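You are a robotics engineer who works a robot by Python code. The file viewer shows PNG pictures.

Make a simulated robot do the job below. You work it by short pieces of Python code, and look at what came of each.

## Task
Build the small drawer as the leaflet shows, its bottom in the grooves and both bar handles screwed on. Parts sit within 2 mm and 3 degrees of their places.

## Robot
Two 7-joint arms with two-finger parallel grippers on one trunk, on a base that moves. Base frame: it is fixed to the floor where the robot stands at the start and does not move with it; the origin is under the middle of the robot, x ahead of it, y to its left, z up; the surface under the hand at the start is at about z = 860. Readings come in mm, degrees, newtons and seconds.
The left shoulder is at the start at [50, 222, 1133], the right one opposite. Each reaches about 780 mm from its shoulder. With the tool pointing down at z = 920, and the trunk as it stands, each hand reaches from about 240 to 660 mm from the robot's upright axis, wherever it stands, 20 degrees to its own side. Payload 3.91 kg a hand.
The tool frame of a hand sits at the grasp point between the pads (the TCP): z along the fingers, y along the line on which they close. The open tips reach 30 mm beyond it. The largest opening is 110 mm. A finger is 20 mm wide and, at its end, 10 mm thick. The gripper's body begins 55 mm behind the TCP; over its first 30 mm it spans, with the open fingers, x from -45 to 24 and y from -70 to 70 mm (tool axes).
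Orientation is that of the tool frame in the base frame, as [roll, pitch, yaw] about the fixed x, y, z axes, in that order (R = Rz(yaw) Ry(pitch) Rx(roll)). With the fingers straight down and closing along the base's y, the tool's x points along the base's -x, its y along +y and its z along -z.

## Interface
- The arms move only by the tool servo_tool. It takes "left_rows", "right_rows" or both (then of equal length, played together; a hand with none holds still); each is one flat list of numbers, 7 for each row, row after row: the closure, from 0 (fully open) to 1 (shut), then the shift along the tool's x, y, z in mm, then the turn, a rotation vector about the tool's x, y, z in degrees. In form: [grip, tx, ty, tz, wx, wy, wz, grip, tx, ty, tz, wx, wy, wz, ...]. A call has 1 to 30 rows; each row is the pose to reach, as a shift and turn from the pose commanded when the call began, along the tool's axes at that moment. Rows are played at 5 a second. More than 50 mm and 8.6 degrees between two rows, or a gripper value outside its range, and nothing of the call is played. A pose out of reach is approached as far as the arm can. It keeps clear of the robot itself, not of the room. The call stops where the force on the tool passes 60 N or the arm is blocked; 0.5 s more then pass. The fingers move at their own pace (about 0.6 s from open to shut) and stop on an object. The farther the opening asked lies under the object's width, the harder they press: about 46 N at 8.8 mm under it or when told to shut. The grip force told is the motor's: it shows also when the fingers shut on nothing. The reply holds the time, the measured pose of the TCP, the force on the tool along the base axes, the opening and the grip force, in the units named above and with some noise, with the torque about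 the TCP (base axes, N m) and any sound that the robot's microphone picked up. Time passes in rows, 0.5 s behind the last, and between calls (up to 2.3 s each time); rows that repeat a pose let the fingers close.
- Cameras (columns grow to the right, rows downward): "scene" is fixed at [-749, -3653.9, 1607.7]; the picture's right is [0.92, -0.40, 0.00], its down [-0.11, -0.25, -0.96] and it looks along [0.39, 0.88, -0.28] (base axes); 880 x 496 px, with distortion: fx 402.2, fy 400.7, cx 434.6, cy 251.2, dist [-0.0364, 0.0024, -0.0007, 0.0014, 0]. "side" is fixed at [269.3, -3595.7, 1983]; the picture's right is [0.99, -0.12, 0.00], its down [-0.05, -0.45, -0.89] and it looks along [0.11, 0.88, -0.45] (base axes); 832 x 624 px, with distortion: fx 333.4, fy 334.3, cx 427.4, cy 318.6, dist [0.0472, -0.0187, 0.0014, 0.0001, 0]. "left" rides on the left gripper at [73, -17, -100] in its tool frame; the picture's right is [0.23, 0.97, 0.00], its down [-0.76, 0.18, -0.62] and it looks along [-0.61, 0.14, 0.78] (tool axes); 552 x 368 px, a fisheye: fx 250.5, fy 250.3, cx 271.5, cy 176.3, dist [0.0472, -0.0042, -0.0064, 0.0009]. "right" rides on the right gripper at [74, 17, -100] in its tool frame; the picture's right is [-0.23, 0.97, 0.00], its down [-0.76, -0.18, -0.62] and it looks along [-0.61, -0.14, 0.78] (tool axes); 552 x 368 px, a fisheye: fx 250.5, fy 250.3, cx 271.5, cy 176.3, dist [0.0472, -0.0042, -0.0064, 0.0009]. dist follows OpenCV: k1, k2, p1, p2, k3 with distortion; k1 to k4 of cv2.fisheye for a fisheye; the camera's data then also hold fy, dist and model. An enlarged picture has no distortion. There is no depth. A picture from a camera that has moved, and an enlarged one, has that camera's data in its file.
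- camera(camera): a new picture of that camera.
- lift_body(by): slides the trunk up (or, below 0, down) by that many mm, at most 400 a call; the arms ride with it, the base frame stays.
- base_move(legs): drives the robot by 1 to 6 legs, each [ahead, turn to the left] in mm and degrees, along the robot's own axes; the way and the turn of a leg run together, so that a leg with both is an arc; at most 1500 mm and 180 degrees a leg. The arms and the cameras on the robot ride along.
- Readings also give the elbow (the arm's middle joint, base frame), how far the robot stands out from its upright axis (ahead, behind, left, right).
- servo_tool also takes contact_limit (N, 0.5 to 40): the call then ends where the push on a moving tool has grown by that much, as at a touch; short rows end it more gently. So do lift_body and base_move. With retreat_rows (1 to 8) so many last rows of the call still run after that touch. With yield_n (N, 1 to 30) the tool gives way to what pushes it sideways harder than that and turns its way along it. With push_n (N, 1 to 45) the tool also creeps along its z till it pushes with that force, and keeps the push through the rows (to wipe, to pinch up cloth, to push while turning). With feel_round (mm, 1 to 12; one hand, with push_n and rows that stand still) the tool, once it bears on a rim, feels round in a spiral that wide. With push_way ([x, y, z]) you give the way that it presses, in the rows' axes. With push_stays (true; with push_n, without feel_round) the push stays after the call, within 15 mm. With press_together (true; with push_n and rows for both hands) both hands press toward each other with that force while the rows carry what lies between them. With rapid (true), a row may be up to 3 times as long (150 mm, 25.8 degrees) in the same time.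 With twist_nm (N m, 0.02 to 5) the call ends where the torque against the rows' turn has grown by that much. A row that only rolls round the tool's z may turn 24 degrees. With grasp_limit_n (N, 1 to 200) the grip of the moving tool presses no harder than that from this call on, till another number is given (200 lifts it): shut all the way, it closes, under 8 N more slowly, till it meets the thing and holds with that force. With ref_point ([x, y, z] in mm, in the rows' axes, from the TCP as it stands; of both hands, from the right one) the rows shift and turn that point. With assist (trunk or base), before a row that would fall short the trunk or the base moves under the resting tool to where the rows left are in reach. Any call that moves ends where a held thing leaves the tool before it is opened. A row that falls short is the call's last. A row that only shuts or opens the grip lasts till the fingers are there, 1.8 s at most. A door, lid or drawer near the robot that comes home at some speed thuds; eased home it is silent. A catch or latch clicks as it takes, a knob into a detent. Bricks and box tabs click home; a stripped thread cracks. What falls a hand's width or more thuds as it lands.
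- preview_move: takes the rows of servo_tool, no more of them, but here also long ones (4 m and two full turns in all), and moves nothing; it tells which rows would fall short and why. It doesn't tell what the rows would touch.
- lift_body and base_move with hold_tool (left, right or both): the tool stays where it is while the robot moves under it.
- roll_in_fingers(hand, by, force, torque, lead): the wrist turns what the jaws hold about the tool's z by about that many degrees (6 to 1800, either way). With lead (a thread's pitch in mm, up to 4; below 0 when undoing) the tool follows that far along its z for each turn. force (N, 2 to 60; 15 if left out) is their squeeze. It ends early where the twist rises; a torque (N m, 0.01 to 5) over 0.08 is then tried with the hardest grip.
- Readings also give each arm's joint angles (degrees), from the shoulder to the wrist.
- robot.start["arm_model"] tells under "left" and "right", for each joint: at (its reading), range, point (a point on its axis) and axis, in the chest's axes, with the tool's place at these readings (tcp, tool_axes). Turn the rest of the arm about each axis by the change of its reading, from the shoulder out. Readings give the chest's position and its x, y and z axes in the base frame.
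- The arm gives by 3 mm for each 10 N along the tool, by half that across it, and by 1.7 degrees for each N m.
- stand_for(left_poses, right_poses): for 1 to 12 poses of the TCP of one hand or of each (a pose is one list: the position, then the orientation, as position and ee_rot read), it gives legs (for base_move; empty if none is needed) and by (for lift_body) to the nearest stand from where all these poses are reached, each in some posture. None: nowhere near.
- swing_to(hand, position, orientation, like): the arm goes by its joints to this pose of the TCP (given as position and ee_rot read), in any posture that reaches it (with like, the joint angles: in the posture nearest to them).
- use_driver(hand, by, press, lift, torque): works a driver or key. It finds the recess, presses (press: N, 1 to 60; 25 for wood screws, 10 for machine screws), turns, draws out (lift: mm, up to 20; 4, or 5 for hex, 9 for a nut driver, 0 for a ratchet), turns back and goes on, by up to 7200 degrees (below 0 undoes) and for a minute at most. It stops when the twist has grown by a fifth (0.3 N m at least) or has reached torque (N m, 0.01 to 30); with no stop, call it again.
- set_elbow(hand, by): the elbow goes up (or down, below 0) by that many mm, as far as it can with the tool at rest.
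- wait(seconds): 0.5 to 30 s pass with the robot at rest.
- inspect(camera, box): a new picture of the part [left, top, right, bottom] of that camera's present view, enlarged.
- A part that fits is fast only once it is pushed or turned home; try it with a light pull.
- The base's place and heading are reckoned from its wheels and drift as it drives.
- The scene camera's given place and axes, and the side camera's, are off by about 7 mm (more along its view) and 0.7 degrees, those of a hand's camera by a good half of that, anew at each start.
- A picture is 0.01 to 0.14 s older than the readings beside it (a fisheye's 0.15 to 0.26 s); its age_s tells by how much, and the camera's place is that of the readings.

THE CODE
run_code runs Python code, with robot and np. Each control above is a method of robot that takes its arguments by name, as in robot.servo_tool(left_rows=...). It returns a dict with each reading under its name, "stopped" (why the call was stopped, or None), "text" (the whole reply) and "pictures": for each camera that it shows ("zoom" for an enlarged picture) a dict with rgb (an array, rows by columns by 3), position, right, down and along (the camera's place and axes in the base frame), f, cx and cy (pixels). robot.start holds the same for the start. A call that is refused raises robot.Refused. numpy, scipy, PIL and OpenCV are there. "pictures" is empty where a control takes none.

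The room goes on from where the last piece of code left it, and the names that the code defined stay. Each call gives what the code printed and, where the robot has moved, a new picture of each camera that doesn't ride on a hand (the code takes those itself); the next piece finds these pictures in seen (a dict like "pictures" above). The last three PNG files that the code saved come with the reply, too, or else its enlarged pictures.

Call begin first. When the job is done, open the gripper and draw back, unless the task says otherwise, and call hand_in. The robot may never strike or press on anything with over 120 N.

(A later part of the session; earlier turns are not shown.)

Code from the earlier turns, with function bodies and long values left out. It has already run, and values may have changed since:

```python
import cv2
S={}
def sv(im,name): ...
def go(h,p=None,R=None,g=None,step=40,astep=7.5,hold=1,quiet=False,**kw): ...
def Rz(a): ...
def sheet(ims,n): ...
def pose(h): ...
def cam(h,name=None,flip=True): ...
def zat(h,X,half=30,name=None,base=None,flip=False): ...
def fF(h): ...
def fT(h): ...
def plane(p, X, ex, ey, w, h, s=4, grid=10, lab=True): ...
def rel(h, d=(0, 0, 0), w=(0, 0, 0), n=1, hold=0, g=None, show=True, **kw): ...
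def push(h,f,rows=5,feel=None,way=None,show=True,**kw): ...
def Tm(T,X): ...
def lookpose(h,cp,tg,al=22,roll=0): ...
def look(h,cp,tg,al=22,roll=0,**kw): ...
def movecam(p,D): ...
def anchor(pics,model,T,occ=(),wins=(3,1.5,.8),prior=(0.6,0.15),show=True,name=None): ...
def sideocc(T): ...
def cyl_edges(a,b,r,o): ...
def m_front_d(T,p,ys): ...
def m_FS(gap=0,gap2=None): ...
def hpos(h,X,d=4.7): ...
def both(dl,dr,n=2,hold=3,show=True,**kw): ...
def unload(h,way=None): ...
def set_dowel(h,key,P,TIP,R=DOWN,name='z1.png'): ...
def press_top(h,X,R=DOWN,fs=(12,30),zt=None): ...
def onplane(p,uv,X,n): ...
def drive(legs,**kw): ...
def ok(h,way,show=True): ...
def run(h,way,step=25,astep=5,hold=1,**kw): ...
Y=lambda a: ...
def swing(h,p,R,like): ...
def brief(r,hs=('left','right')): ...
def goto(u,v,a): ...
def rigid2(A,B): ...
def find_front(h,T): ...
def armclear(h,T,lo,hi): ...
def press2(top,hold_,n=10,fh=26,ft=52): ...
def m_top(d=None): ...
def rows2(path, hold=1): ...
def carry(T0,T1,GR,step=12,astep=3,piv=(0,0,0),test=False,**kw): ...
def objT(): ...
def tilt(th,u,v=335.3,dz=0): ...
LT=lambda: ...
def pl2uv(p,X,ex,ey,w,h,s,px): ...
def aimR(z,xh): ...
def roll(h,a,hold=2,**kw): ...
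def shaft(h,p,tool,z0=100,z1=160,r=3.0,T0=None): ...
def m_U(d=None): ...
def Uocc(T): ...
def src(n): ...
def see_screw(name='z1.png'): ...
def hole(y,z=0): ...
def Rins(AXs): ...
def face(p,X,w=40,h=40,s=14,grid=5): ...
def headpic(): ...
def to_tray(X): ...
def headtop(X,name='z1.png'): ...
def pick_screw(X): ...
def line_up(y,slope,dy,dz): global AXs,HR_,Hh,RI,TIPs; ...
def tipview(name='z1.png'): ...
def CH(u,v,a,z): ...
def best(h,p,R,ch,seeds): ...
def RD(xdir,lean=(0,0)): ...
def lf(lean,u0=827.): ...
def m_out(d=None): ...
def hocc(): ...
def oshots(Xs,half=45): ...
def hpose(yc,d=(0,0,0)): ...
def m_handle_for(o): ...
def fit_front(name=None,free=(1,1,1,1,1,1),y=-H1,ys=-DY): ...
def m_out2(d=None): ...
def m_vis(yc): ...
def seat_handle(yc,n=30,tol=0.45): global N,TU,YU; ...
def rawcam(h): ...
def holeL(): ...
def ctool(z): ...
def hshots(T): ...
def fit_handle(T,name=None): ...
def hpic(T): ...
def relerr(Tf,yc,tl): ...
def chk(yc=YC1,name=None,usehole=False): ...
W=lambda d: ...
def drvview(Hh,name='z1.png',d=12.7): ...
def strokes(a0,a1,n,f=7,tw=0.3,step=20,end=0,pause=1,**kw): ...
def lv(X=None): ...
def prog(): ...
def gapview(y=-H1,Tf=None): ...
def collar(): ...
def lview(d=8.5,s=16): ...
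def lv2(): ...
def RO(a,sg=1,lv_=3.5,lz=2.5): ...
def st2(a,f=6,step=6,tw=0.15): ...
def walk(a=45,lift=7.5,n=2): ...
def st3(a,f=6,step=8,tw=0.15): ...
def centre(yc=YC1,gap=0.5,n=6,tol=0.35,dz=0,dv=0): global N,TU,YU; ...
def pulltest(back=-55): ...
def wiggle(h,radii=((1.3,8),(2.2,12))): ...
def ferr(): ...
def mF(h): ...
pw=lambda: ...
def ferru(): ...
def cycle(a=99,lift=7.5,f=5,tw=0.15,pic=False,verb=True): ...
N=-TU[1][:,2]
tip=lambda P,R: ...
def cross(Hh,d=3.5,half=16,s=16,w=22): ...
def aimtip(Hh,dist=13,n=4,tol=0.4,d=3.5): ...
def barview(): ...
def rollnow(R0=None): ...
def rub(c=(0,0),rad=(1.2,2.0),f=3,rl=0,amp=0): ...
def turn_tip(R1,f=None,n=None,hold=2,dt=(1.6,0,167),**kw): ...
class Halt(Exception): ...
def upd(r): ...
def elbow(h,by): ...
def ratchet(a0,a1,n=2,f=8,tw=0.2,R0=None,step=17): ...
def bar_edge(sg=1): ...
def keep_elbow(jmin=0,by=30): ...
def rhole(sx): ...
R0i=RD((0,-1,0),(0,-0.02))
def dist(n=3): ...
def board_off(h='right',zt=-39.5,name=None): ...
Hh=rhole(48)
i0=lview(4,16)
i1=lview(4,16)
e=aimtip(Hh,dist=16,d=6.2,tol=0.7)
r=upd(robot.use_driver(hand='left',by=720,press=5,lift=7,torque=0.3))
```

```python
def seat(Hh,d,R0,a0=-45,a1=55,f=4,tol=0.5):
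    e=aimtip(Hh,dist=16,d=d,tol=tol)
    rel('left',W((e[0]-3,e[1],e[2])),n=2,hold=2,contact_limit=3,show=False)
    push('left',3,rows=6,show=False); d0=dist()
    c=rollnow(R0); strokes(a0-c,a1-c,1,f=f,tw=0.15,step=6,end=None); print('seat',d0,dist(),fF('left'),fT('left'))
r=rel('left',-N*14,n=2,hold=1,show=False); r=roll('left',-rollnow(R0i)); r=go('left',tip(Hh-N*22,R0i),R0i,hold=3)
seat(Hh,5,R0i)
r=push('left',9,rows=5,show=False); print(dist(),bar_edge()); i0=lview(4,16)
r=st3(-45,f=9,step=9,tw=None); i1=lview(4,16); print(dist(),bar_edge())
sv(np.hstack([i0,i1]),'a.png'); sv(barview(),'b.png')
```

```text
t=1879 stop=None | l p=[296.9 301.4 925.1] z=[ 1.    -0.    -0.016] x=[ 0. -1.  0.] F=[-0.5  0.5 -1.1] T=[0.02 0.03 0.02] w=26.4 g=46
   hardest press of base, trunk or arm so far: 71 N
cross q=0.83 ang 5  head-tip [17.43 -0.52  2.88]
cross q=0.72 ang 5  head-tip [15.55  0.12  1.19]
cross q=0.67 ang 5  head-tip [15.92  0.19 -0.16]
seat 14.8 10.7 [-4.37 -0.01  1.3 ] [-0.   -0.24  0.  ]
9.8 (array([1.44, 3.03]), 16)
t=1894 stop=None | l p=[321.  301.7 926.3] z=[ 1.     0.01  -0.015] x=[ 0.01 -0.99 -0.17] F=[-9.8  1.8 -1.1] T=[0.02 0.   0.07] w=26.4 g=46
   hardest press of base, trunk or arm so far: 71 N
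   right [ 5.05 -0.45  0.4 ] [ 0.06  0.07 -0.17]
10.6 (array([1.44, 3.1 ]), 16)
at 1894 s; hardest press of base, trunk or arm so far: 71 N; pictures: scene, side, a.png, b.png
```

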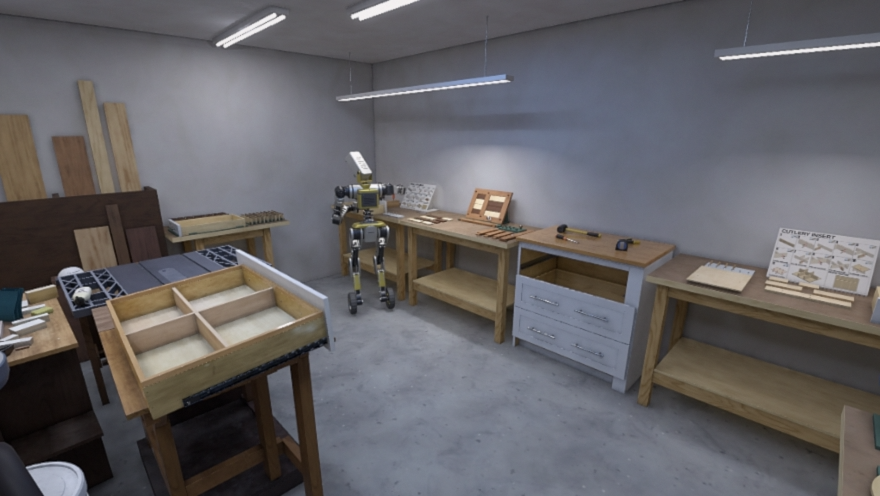

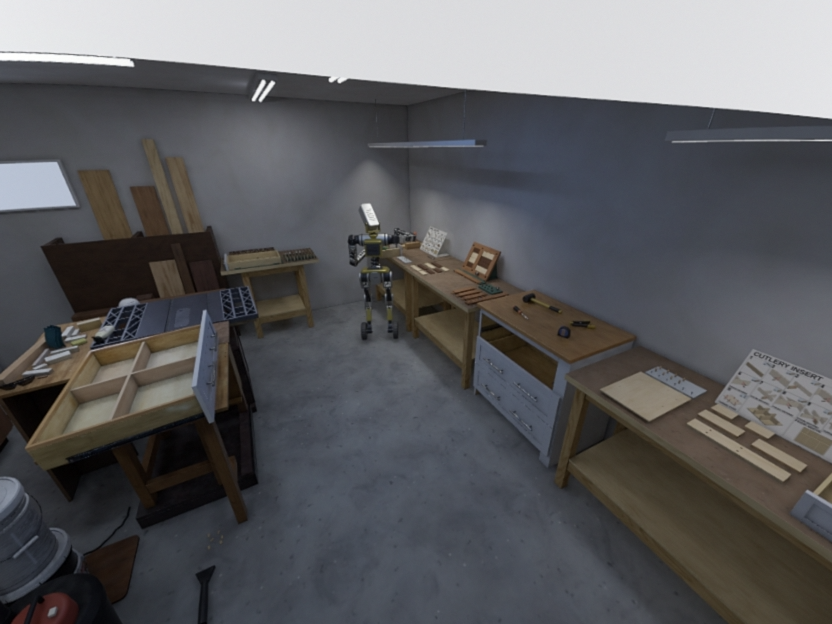

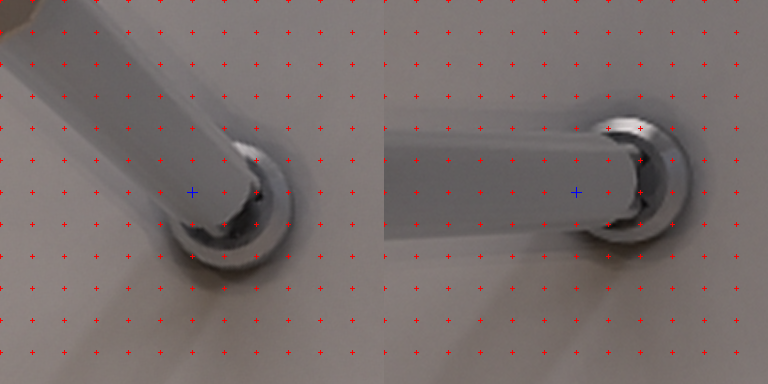

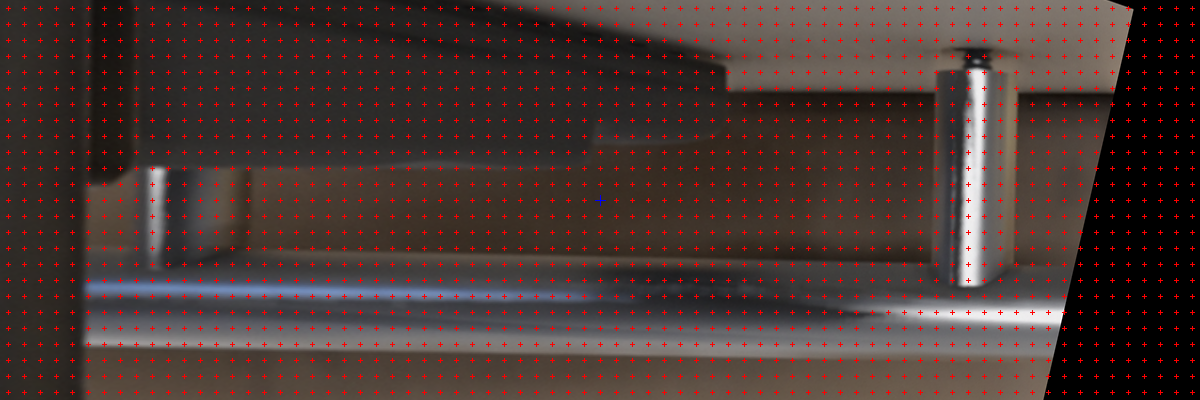

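```python
def postgap(sx=48):
    b=cam('right'); tl=ctool(b); X=Tm(tl,(sx-1,10.5,19)); z=zat('right',X,22,base=b); return plane(z,X,tl[1][:,0],tl[1][:,1],18,10,22,1)
ims=[]
for i in range(6):
    keep_elbow(5,25); r=ratchet(-70,90,1,f=9,step=18,tw=0.15); print('   ',bar_edge()); ims.append(postgap())
    if r['stopped']: break
sv(sheet(ims,3),'a.png')
```

```text
t1897  roll 90 j2 7.6 j6 -44 j7 -67 FL [-9.35 -1.71  1.1 ] TL [-0.   -0.28 -0.24] FR [6.18 0.31 0.  ] d 11.1 []
    (array([1.44, 2.93]), 16)
t1901  roll 90 j2 7.4 j6 -44 j7 -67 FL [-9.59 -1.51  2.  ] TL [-0.04 -0.31 -0.27] FR [ 6.15  0.53 -0.1 ] d 7.2 []
    (array([1.51, 2.47]), 17)
t1906  roll 90 j2 7.0 j6 -44 j7 -68 FL [-11.09  -1.82   1.5 ] TL [-0.02 -0.3  -0.27] FR [6.54 0.71 0.1 ] d 7.3 []
    (array([1.42, 2.56]), 16)
t1910  roll 90 j2 7.3 j6 -44 j7 -66 FL [-9.76 -1.66  1.4 ] TL [-0.   -0.28 -0.28] FR [ 7.36  0.62 -0.9 ] d 8.2 []
    (array([1.43, 2.32]), 16)
t1914  roll 90 j2 7.1 j6 -44 j7 -67 FL [-9.65 -1.38  2.3 ] TL [-0.01 -0.34 -0.2 ] FR [6.74 0.1  0.7 ] d 7.6 []
    (array([1.42, 2.03]), 16)
t1919  roll 90 j2 7.1 j6 -44 j7 -66 FL [-9.65 -1.07  1.4 ] TL [-0.02 -0.3  -0.29] FR [6.62 1.53 0.8 ] d 8.1 []
    (array([1.39, 1.83]), 16)
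at 1919 s; hardest press of base, trunk or arm so far: 71 N; pictures: scene, side, a.png
```

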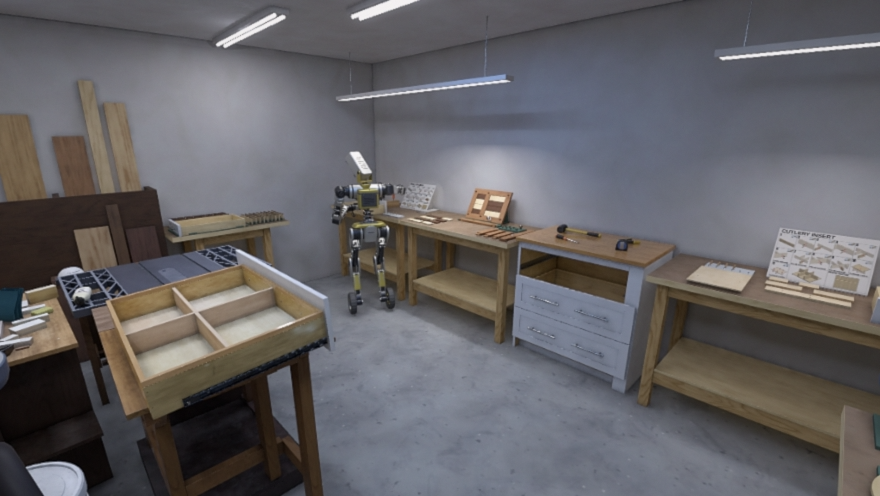

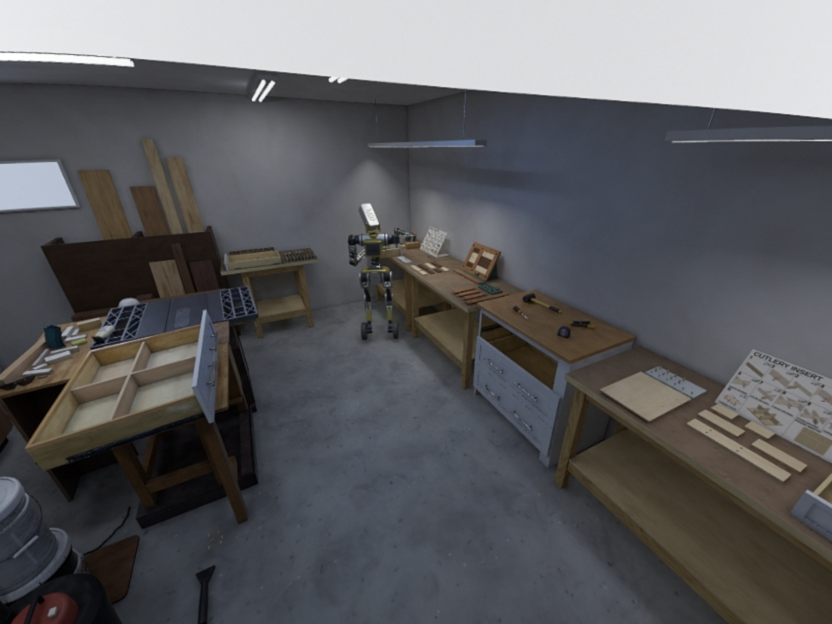

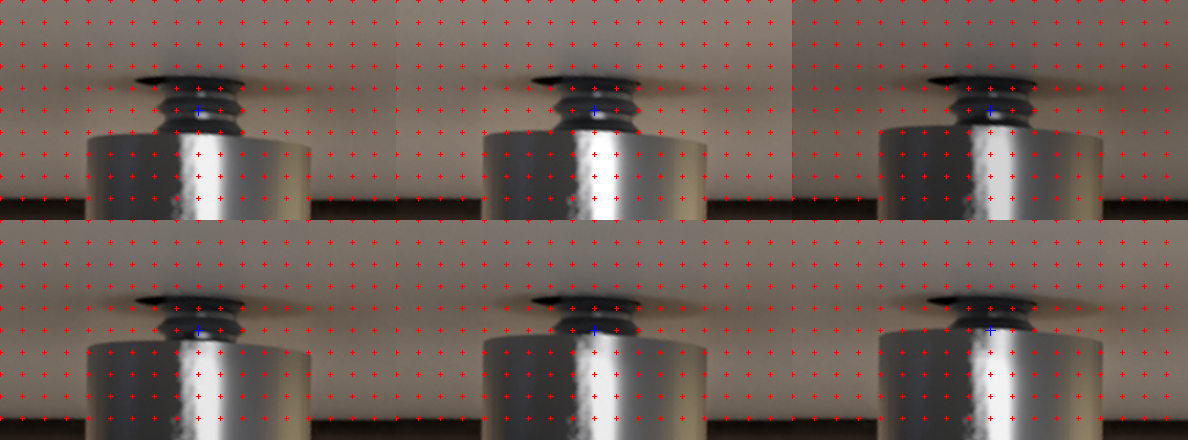

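```python
ims=[]
for i in range(5):
    keep_elbow(5,25); r=ratchet(-70,90,1,f=9,step=18,tw=0.12); print('   ',bar_edge()); ims.append(postgap())
    if r['stopped']: break
sv(sheet(ims,3),'a.png')
```

```text
t1923  roll 90 j2 7.0 j6 -44 j7 -68 FL [-9.54 -1.95  1.1 ] TL [-0.03 -0.3  -0.3 ] FR [ 7.27  0.97 -0.1 ] d 7.0 []
    (array([1.37, 1.56]), 16)
t1927  roll 90 j2 6.9 j6 -44 j7 -68 FL [-10.44  -2.37   0.7 ] TL [-0.03 -0.28 -0.35] FR [ 7.36  0.62 -0.2 ] d 7.1 []
    (array([1.25, 1.25]), 16)
t1932  roll 90 j2 7.1 j6 -44 j7 -67 FL [-10.14  -1.84   2.3 ] TL [ 0.02 -0.34 -0.28] FR [ 7.19  1.32 -0.8 ] d 7.2 []
    (array([0.98, 0.96]), 16)
t1936  roll 90 j2 7.0 j6 -44 j7 -67 FL [-9.36 -1.17  1.  ] TL [-0.   -0.28 -0.23] FR [7.31 1.07 0.6 ] d 7.2 []
    (array([0.36, 0.66]), 16)
t1940  roll 90 j2 7.1 j6 -44 j7 -67 FL [-8.76 -0.96  1.5 ] TL [ 0.01 -0.27 -0.22] FR [ 6.51 -0.24 -0.6 ] d 8.3 []
    (array([0.13, 0.38]), 16)
at 1940 s; hardest press of base, trunk or arm so far: 71 N; pictures: scene, side, a.png
```

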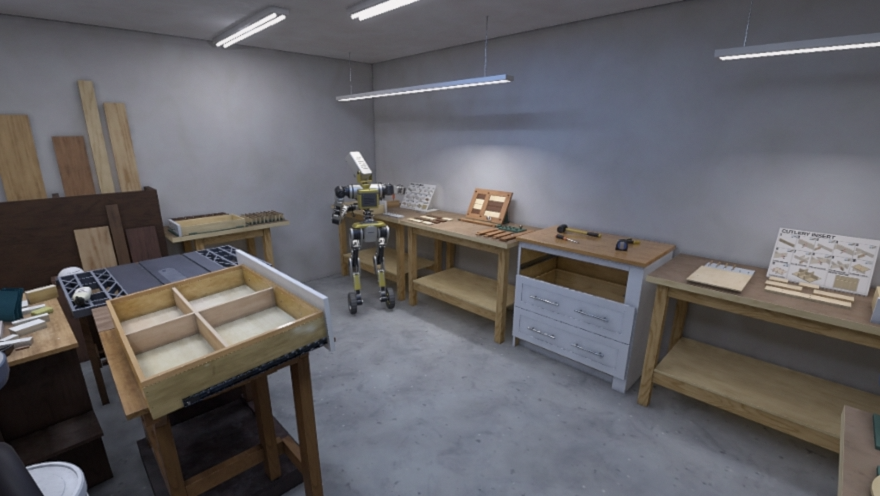

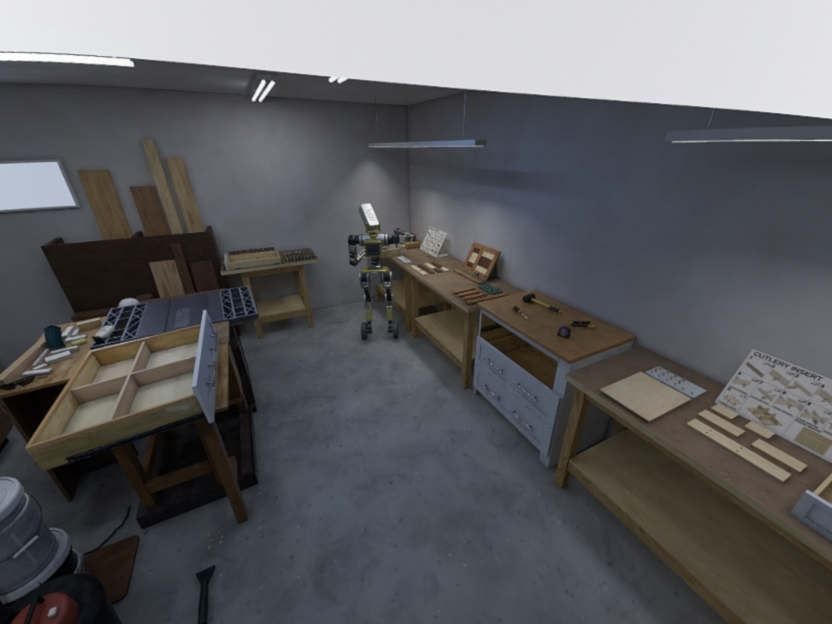

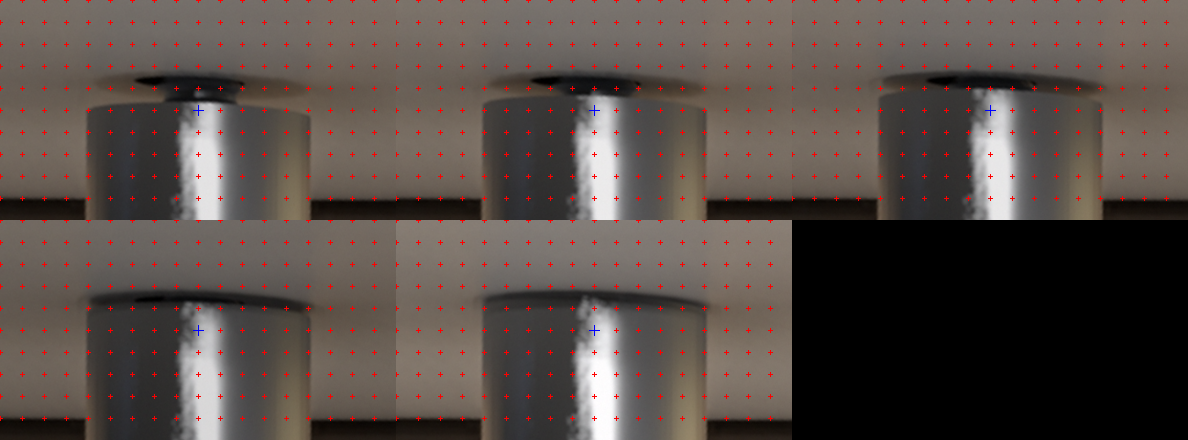

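```python
unload('left'); r=rel('left',-N*45,n=4,hold=1,show=False); r=roll('left',-rollnow(R0i))
Hh=rhole(-48); print(Hh)
R8=RO(0,1,7,3)
r=go('left',tip(Hh-N*45,R8),R8,step=20,astep=5,hold=1); print(S['left_joint angles'])
keep_elbow(5,25)
r=go('left',tip(Hh-N*21,R8),R8,step=20,hold=3,contact_limit=3)
e=aimtip(Hh,dist=16,d=3.8,tol=0.45); sv(cv2.resize(cross.im,None,fx=2,fy=2),'a.png'); print(S['left_joint angles'])
```

```text
[486.95 203.75 923.63]
t=1946 stop=None | l p=[277.  225.5 928. ] z=[ 0.991 -0.124 -0.045] x=[-0.12 -0.99  0.01] F=[ 0.5  0.5 -0.7] T=[-0.    0.05  0.01] w=26.4 g=46
   hardest press of base, trunk or arm so far: 71 N
[11.6, 15.7, -28.5, 106.8, 88.1, -47.1, 28.9]
t=1948 stop=None | l p=[301.  226.7 933.5] z=[ 0.992 -0.117 -0.056] x=[-0.12 -0.99  0.01] F=[ 1.  -0.6 -0.3] T=[-0.03  0.04 -0.02] w=26.4 g=46
   hardest press of base, trunk or arm so far: 71 N
cross q=0.68 ang 40  head-tip [19.25 -2.18  0.55]
cross q=0.57 ang 35  head-tip [15.9   0.03  1.2 ]
cross q=0.46 ang 65  head-tip [16.03 -0.1  -4.48]
no cross
[14.5, 12.6, -31.3, 104.7, 83.5, -45.5, 32.7]
at 1951 s; hardest press of base, trunk or arm so far: 71 N; pictures: scene, side, a.png
```

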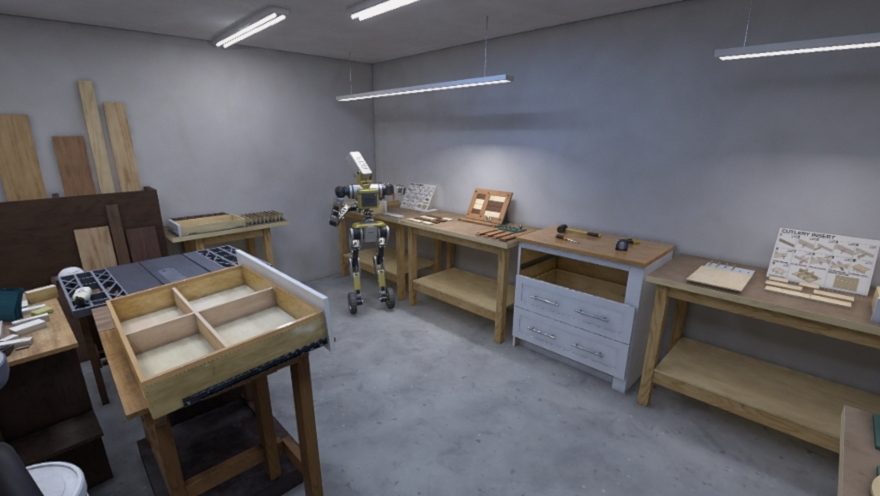

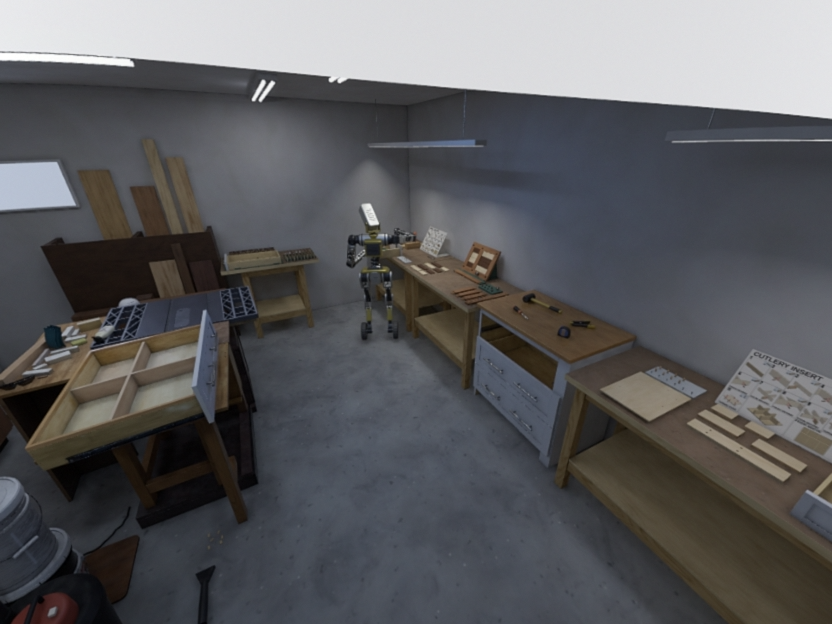

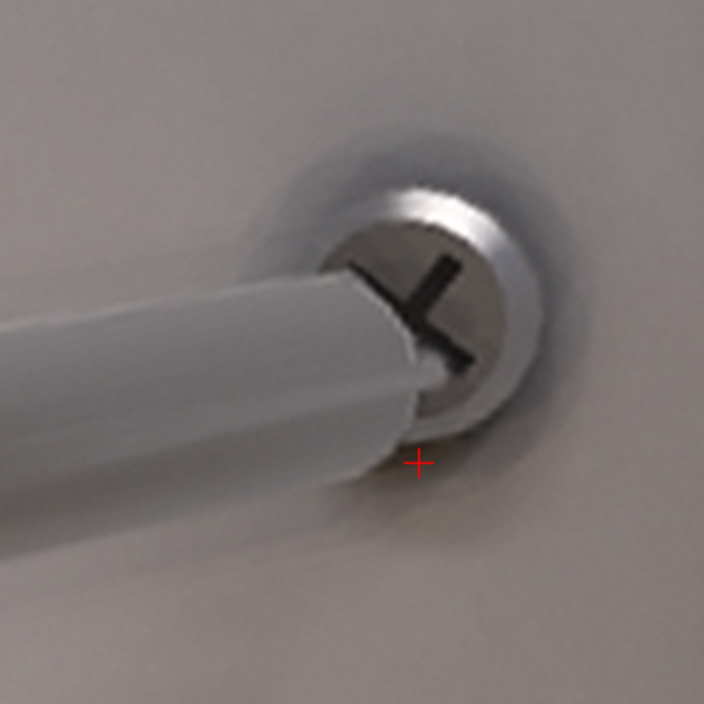

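```python
R35=RO(0,1,3.5,3.5)
rel('left',W((13,0.25,0.05)),n=2,hold=2,contact_limit=3,show=False); push('left',3,rows=6,way=N,show=False); print(dist(5)); i0=lview(3,16)
turn_tip(R35,f=3); print(dist(5))
r=st3(37,f=4,step=3); print(dist(5),bar_edge())
sv(i0,'a.png')
```

```text
9.3
t=1954 stop=None | l p=[320.  216.  934.3] z=[ 0.996 -0.063 -0.061] x=[-0.06 -1.    0.01] F=[-3.4  1.2 -1.1] T=[0.02 0.11 0.12] w=26.4 g=46
   hardest press of base, trunk or arm so far: 71 N
9.5
t=1958 stop=None | l p=[321.  216.6 934.4] z=[ 0.997 -0.06  -0.05 ] x=[-0.08 -0.8  -0.59] F=[-3.3  0.6  0.6] T=[-0.07 -0.18  0.07] w=26.4 g=45
   hardest press of base, trunk or arm so far: 71 N
   right [ 5.1 -0.9  0. ] [ 0.01  0.03 -0.21]
7.8 (array([1.01, 0.31]), 16)
at 1958 s; hardest press of base, trunk or arm so far: 71 N; pictures: scene, side, a.png
```

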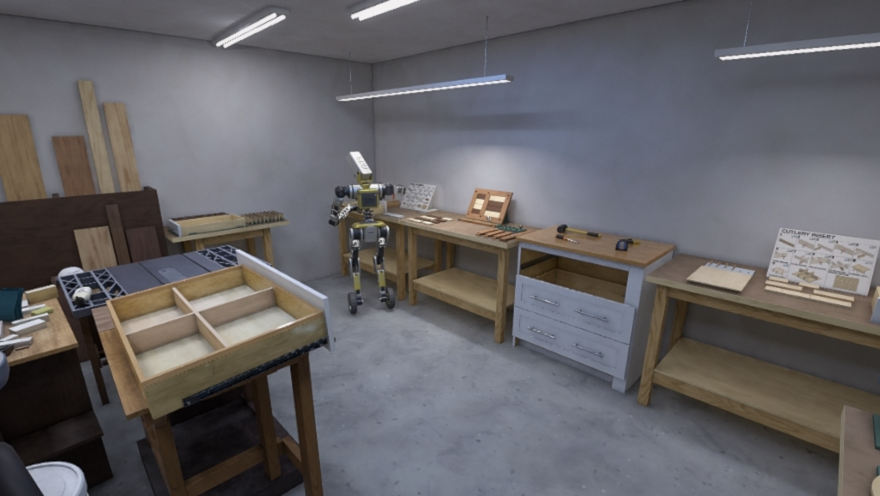

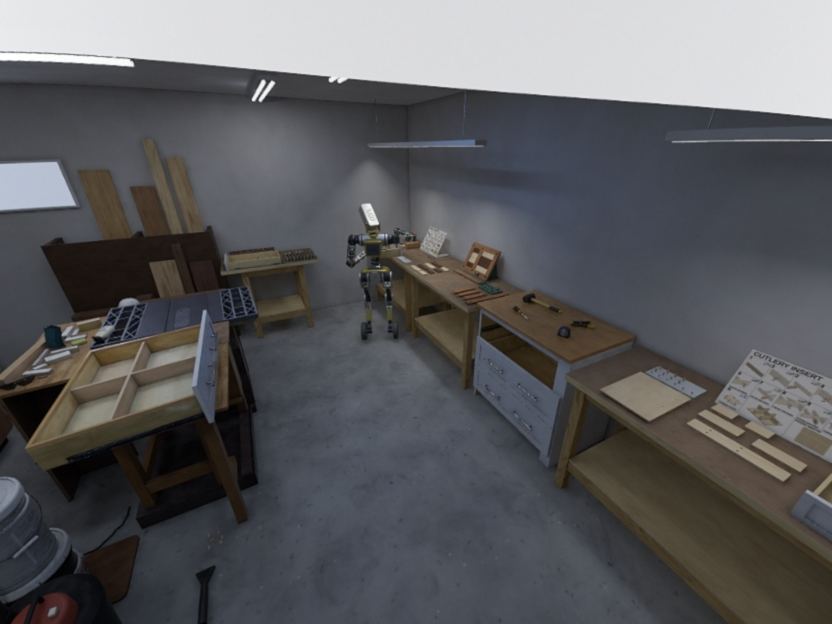

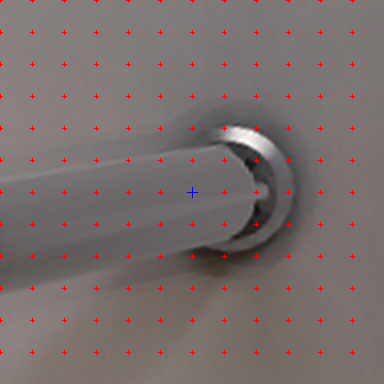

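```python
for i in range(8):
    keep_elbow(3,25); r=ratchet(-16,37,3,f=9,tw=0.15); e=bar_edge(); print('   ',e)
    if r['stopped']: break
sv(barview(),'a.png')
```

```text
t1964  roll 37 j2 14.7 j6 -35 j7 2 FL [-9.46  1.21  0.9 ] TL [-0.03 -0.26  0.03] FR [7.77 0.58 0.1 ] d 8.3 []
    (array([0.97, 0.33]), 16)
t1970  roll 37 j2 15.3 j6 -34 j7 2 FL [-8.43  0.52  1.1 ] TL [-0.02 -0.25  0.02] FR [7.41 1.35 0.3 ] d 9.3 []
    (array([0.77, 0.35]), 16)
t1977  roll 37 j2 16.0 j6 -33 j7 2 FL [-9.39  0.22  1.1 ] TL [-0.07 -0.24  0.01] FR [8.3  1.45 0.1 ] d 10.3 []
    (array([0.55, 0.24]), 16)
t1983  roll 37 j2 16.5 j6 -32 j7 3 FL [-9.52  1.34  1.3 ] TL [-0.01 -0.21  0.05] FR [ 8.54  0.08 -0.3 ] d 8.7 []
    (array([0.33, 0.19]), 16)
t1990  roll 37 j2 17.1 j6 -32 j7 3 FL [-11.23   1.     1.7 ] TL [-0.03 -0.22 -0.01] FR [ 9.12  1.36 -0.4 ] d 8.7 []
    (array([0.12, 0.12]), 16)
t1996  roll 37 j2 16.9 j6 -31 j7 3 FL [-8.63  0.27  0.8 ] TL [-0.2  -0.25 -0.01] FR [8.12 0.66 0.5 ] d 8.9 []
    (array([-0.01,  0.17]), 16)
t2002  roll 37 j2 17.7 j6 -31 j7 2 FL [-9.82  0.49  0.9 ] TL [-0.05 -0.31 -0.03] FR [10.87 -0.55  1.  ] d 10.6 []
    (array([-0.07,  0.18]), 16)
t2008  roll 37 j2 18.3 j6 -29 j7 3 FL [-7.77  0.59 -0.1 ] TL [-0.03 -0.2   0.07] FR [ 9.83 -1.34 -0.4 ] d 10.8 []
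    (array([-0.1,  0.2]), 16)
at 2008 s; hardest press of base, trunk or arm so far: 71 N; pictures: scene, side, a.png
```

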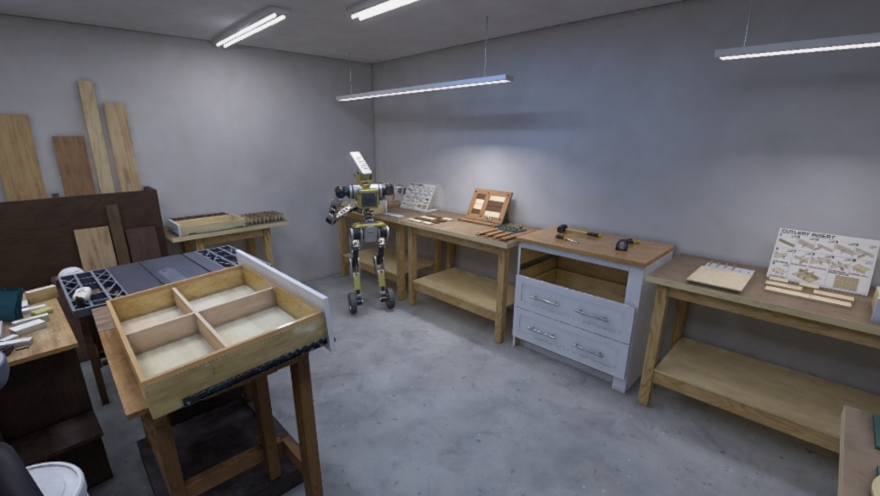

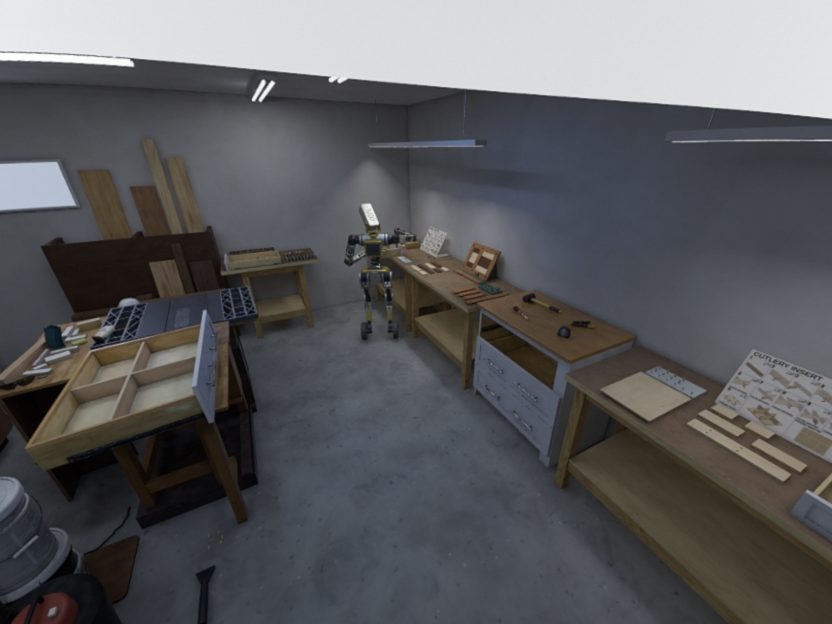

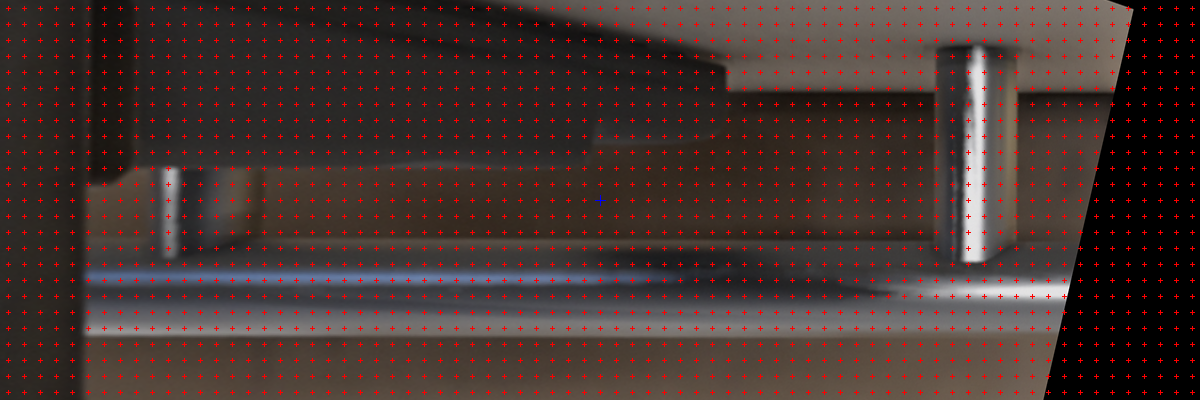

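```python
unload('left'); r=rel('left',-N*10,n=2,hold=1,show=False)
R8=RO(0,1,7,3); Hh=rhole(-48)
r=go('left',tip(Hh-N*32,R8),R8,step=20,astep=5,hold=3)
zl=zat('left',Hh-N*3,10); e=cross(Hh,3.1)
sv(np.hstack([zl['rgb'],cv2.resize(cross.im,(552,552))]),'a.png')
```

```text
t=2013 stop=None | l p=[292.1 226.5 929.1] z=[ 0.992 -0.117 -0.047] x=[-0.12 -0.99  0.01] F=[-0.2 -0.8 -0.8] T=[0.02 0.05 0.  ] w=26.4 g=46
   hardest press of base, trunk or arm so far: 71 N
cross q=0.74 ang 45  head-tip [26.61 -2.62  3.85]
at 2013 s; hardest press of base, trunk or arm so far: 71 N; pictures: scene, side, a.png
```

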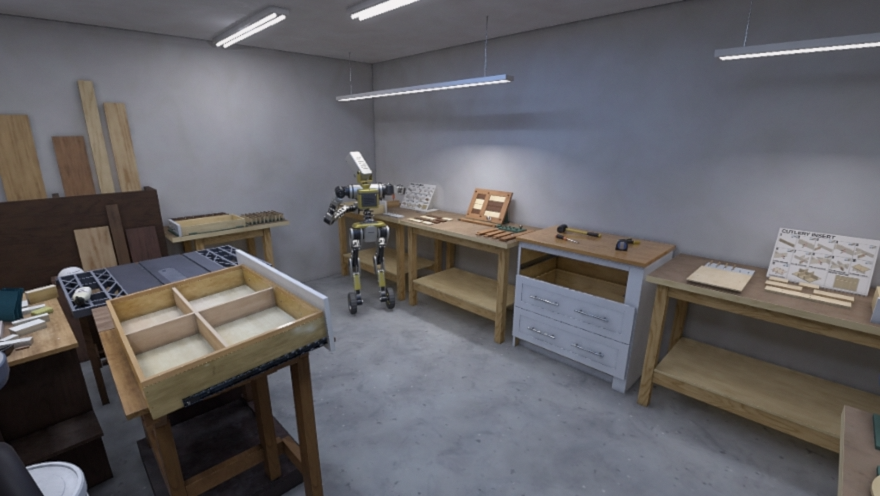

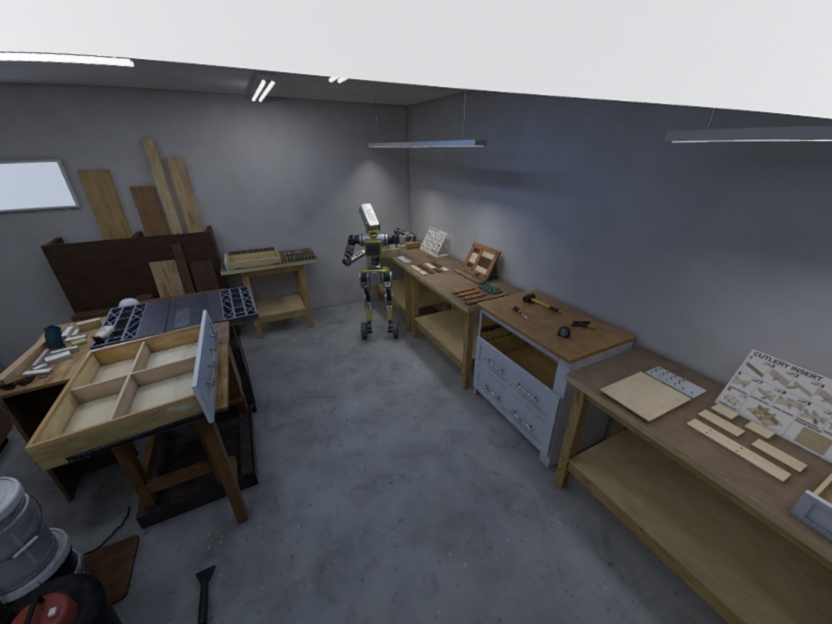

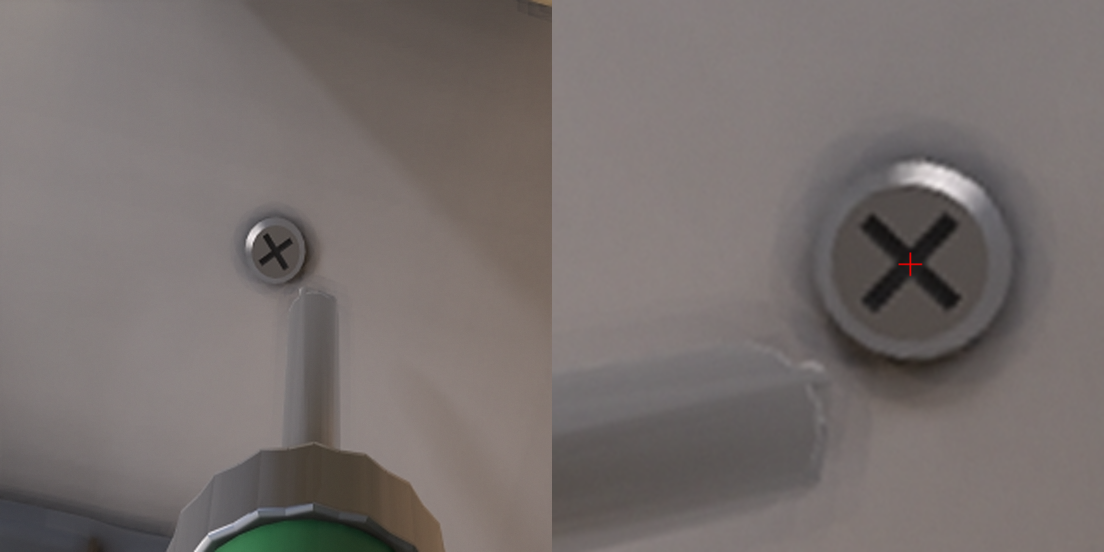

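```python
r=go('left',tip(Hh-N*45,R8),R8,step=20,astep=5,hold=0,quiet=True)
Hh=rhole(48); R35=R0i
r=go('left',tip(Hh-N*45,R0i),R0i,step=20,astep=5,hold=1,quiet=True); keep_elbow(5,25)
r=go('left',tip(Hh-N*22,R0i),R0i,step=20,hold=3,contact_limit=3,quiet=True)
seat(Hh,3.3,R0i,a0=-80,a1=20)
def twist(): return -(fT('left')@pose('left')[1][:,2])
def tighten(R0,a1,f=10,da=8,tmax=0.35):
    out=[]
    while rollnow(R0)<a1-2:
        r=upd(robot.servo_tool(left_rows=[1.,0,0,0,0,0,da/2.]+[1.,0,0,0,0,0,float(da)]*2,push_n=f,twist_nm=max(0.05,tmax-(out[-1][1] if out else 0))))
        out.append((round(rollnow(R0)),round(twist(),2),round(pose('left')[0]@N,1),round(fF('left')@N,1)))
        if r['stopped'] or out[-1][1]>=tmax: break
    print(out,r['stopped']); return out
sv(lview(3,16),'a.png')
o=tighten(R0i,100,da=10)
```

```text
cross q=0.85 ang 85  head-tip [17.87 -1.3   3.46]
cross q=0.69 ang 85  head-tip [15.83 -0.03 -2.08]
cross q=0.77 ang 85  head-tip [15.82 -0.99  0.94]
cross q=0.68 ang 85  head-tip [15.83  0.03 -0.73]
cross q=0.70 ang 85  head-tip [15.51 -0.29 -0.73]
Traceback (most recent call last):
  File "code233", line 5, in <module>
    seat(Hh,3.3,R0i,a0=-80,a1=20)
    ~~~~^^^^^^^^^^^^^^^^^^^^^^^^^
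  File "code226", line 5, in seat
    c=rollnow(R0); strokes(a0-c,a1-c,1,f=f,tw=0.15,step=6,end=None); print('seat',d0,dist(),fF('left'),fT('left'))
                   ~~~~~~~^^^^^^^^^^^^^^^^^^^^^^^^^^^^^^^^^^^^^^^^^
  File "code159", line 11, in strokes
    assert len(seq)<=30,len(seq)
           ^^^^^^^^^^^^
AssertionError: 33
at 2026 s; hardest press of base, trunk or arm so far: 71 N; pictures: scene, side, 3644_zoom.png, 3648_zoom.png, 3652_zoom.png
```

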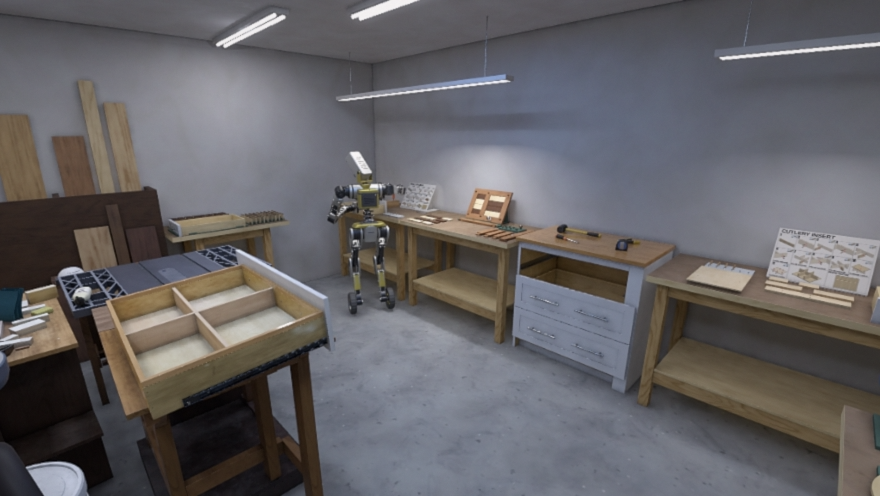

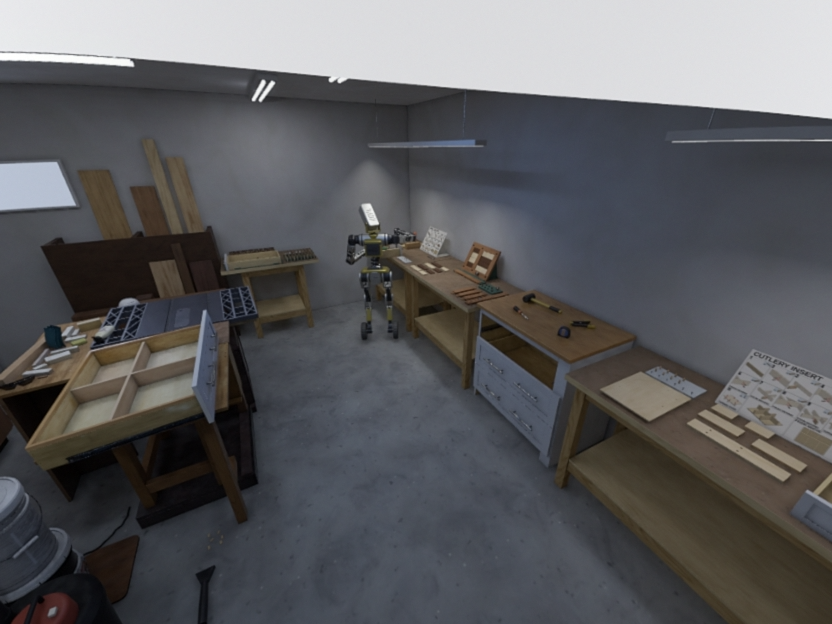

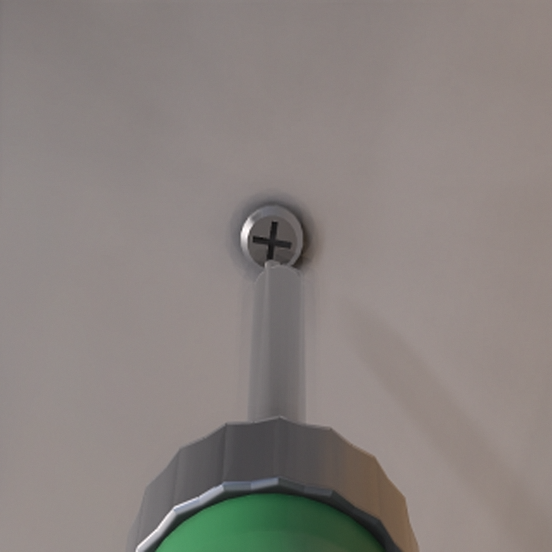

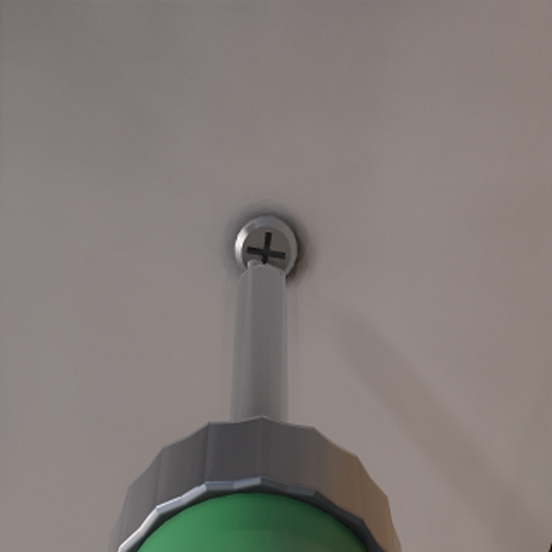

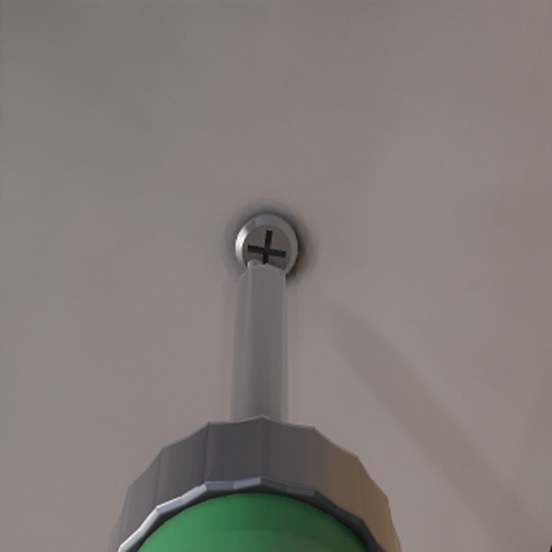

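```python
def twist(): return -(fT('left')@pose('left')[1][:,2])
def tighten(R0,a1,f=10,da=8,tmax=0.35):
    out=[]
    while rollnow(R0)<a1-2:
        r=upd(robot.servo_tool(left_rows=[1.,0,0,0,0,0,da/2.]+[1.,0,0,0,0,0,float(da)]*2,push_n=f,twist_nm=float(max(0.08,tmax-(out[-1][1] if out else 0)))))
        out.append((round(rollnow(R0)),float(round(twist(),2)),float(round(pose('left')[0]@N,1)),float(round(fF('left')@N,1))))
        if r['stopped'] or out[-1][1]>=tmax: break
    print(out,r['stopped']); return out
print(dist(5)); r=st3(-80,f=4,step=6,tw=None); print(dist(5)); i0=lview(3,16)
o=tighten(R0i,100,da=12); print(dist(5)); sv(np.hstack([i0,lview(3,16)]),'a.png'); sv(postgap(),'b.png')
```

```text
12.6
t=2029 stop=None | l p=[319.4 298.8 925.7] z=[ 0.999 -0.004 -0.034] x=[ 0.03 -0.17  0.99] F=[-4.8 -1.2 -3.2] T=[ 0.01  0.42 -0.18] w=26.4 g=47
   hardest press of base, trunk or arm so far: 71 N
   right [ 4.04 -1.47  0.6 ] [-0.06  0.02 -0.02]
8.7
[(-69, 0.02, 323.6, -9.4), (-56, 0.02, 324.0, -9.8), (-45, -0.04, 324.2, -8.7), (-32, 0.01, 323.8, -8.8), (-21, -0.03, 323.7, -10.6), (-8, 0.0, 324.1, -10.0), (4, -0.0, 324.4, -9.9), (16, 0.02, 323.6, -9.8), (28, 0.01, 323.8, -9.1), (39, -0.01, 323.4, -11.0), (51, 0.04, 323.4, -11.3), (63, 0.07, 323.5, -9.7), (75, 0.1, 323.9, -9.6), (87, 0.16, 324.0, -10.4), (99, 0.14, 323.5, -9.7)] None
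8.8
at 2043 s; hardest press of base, trunk or arm so far: 71 N; pictures: scene, side, a.png, b.png
```

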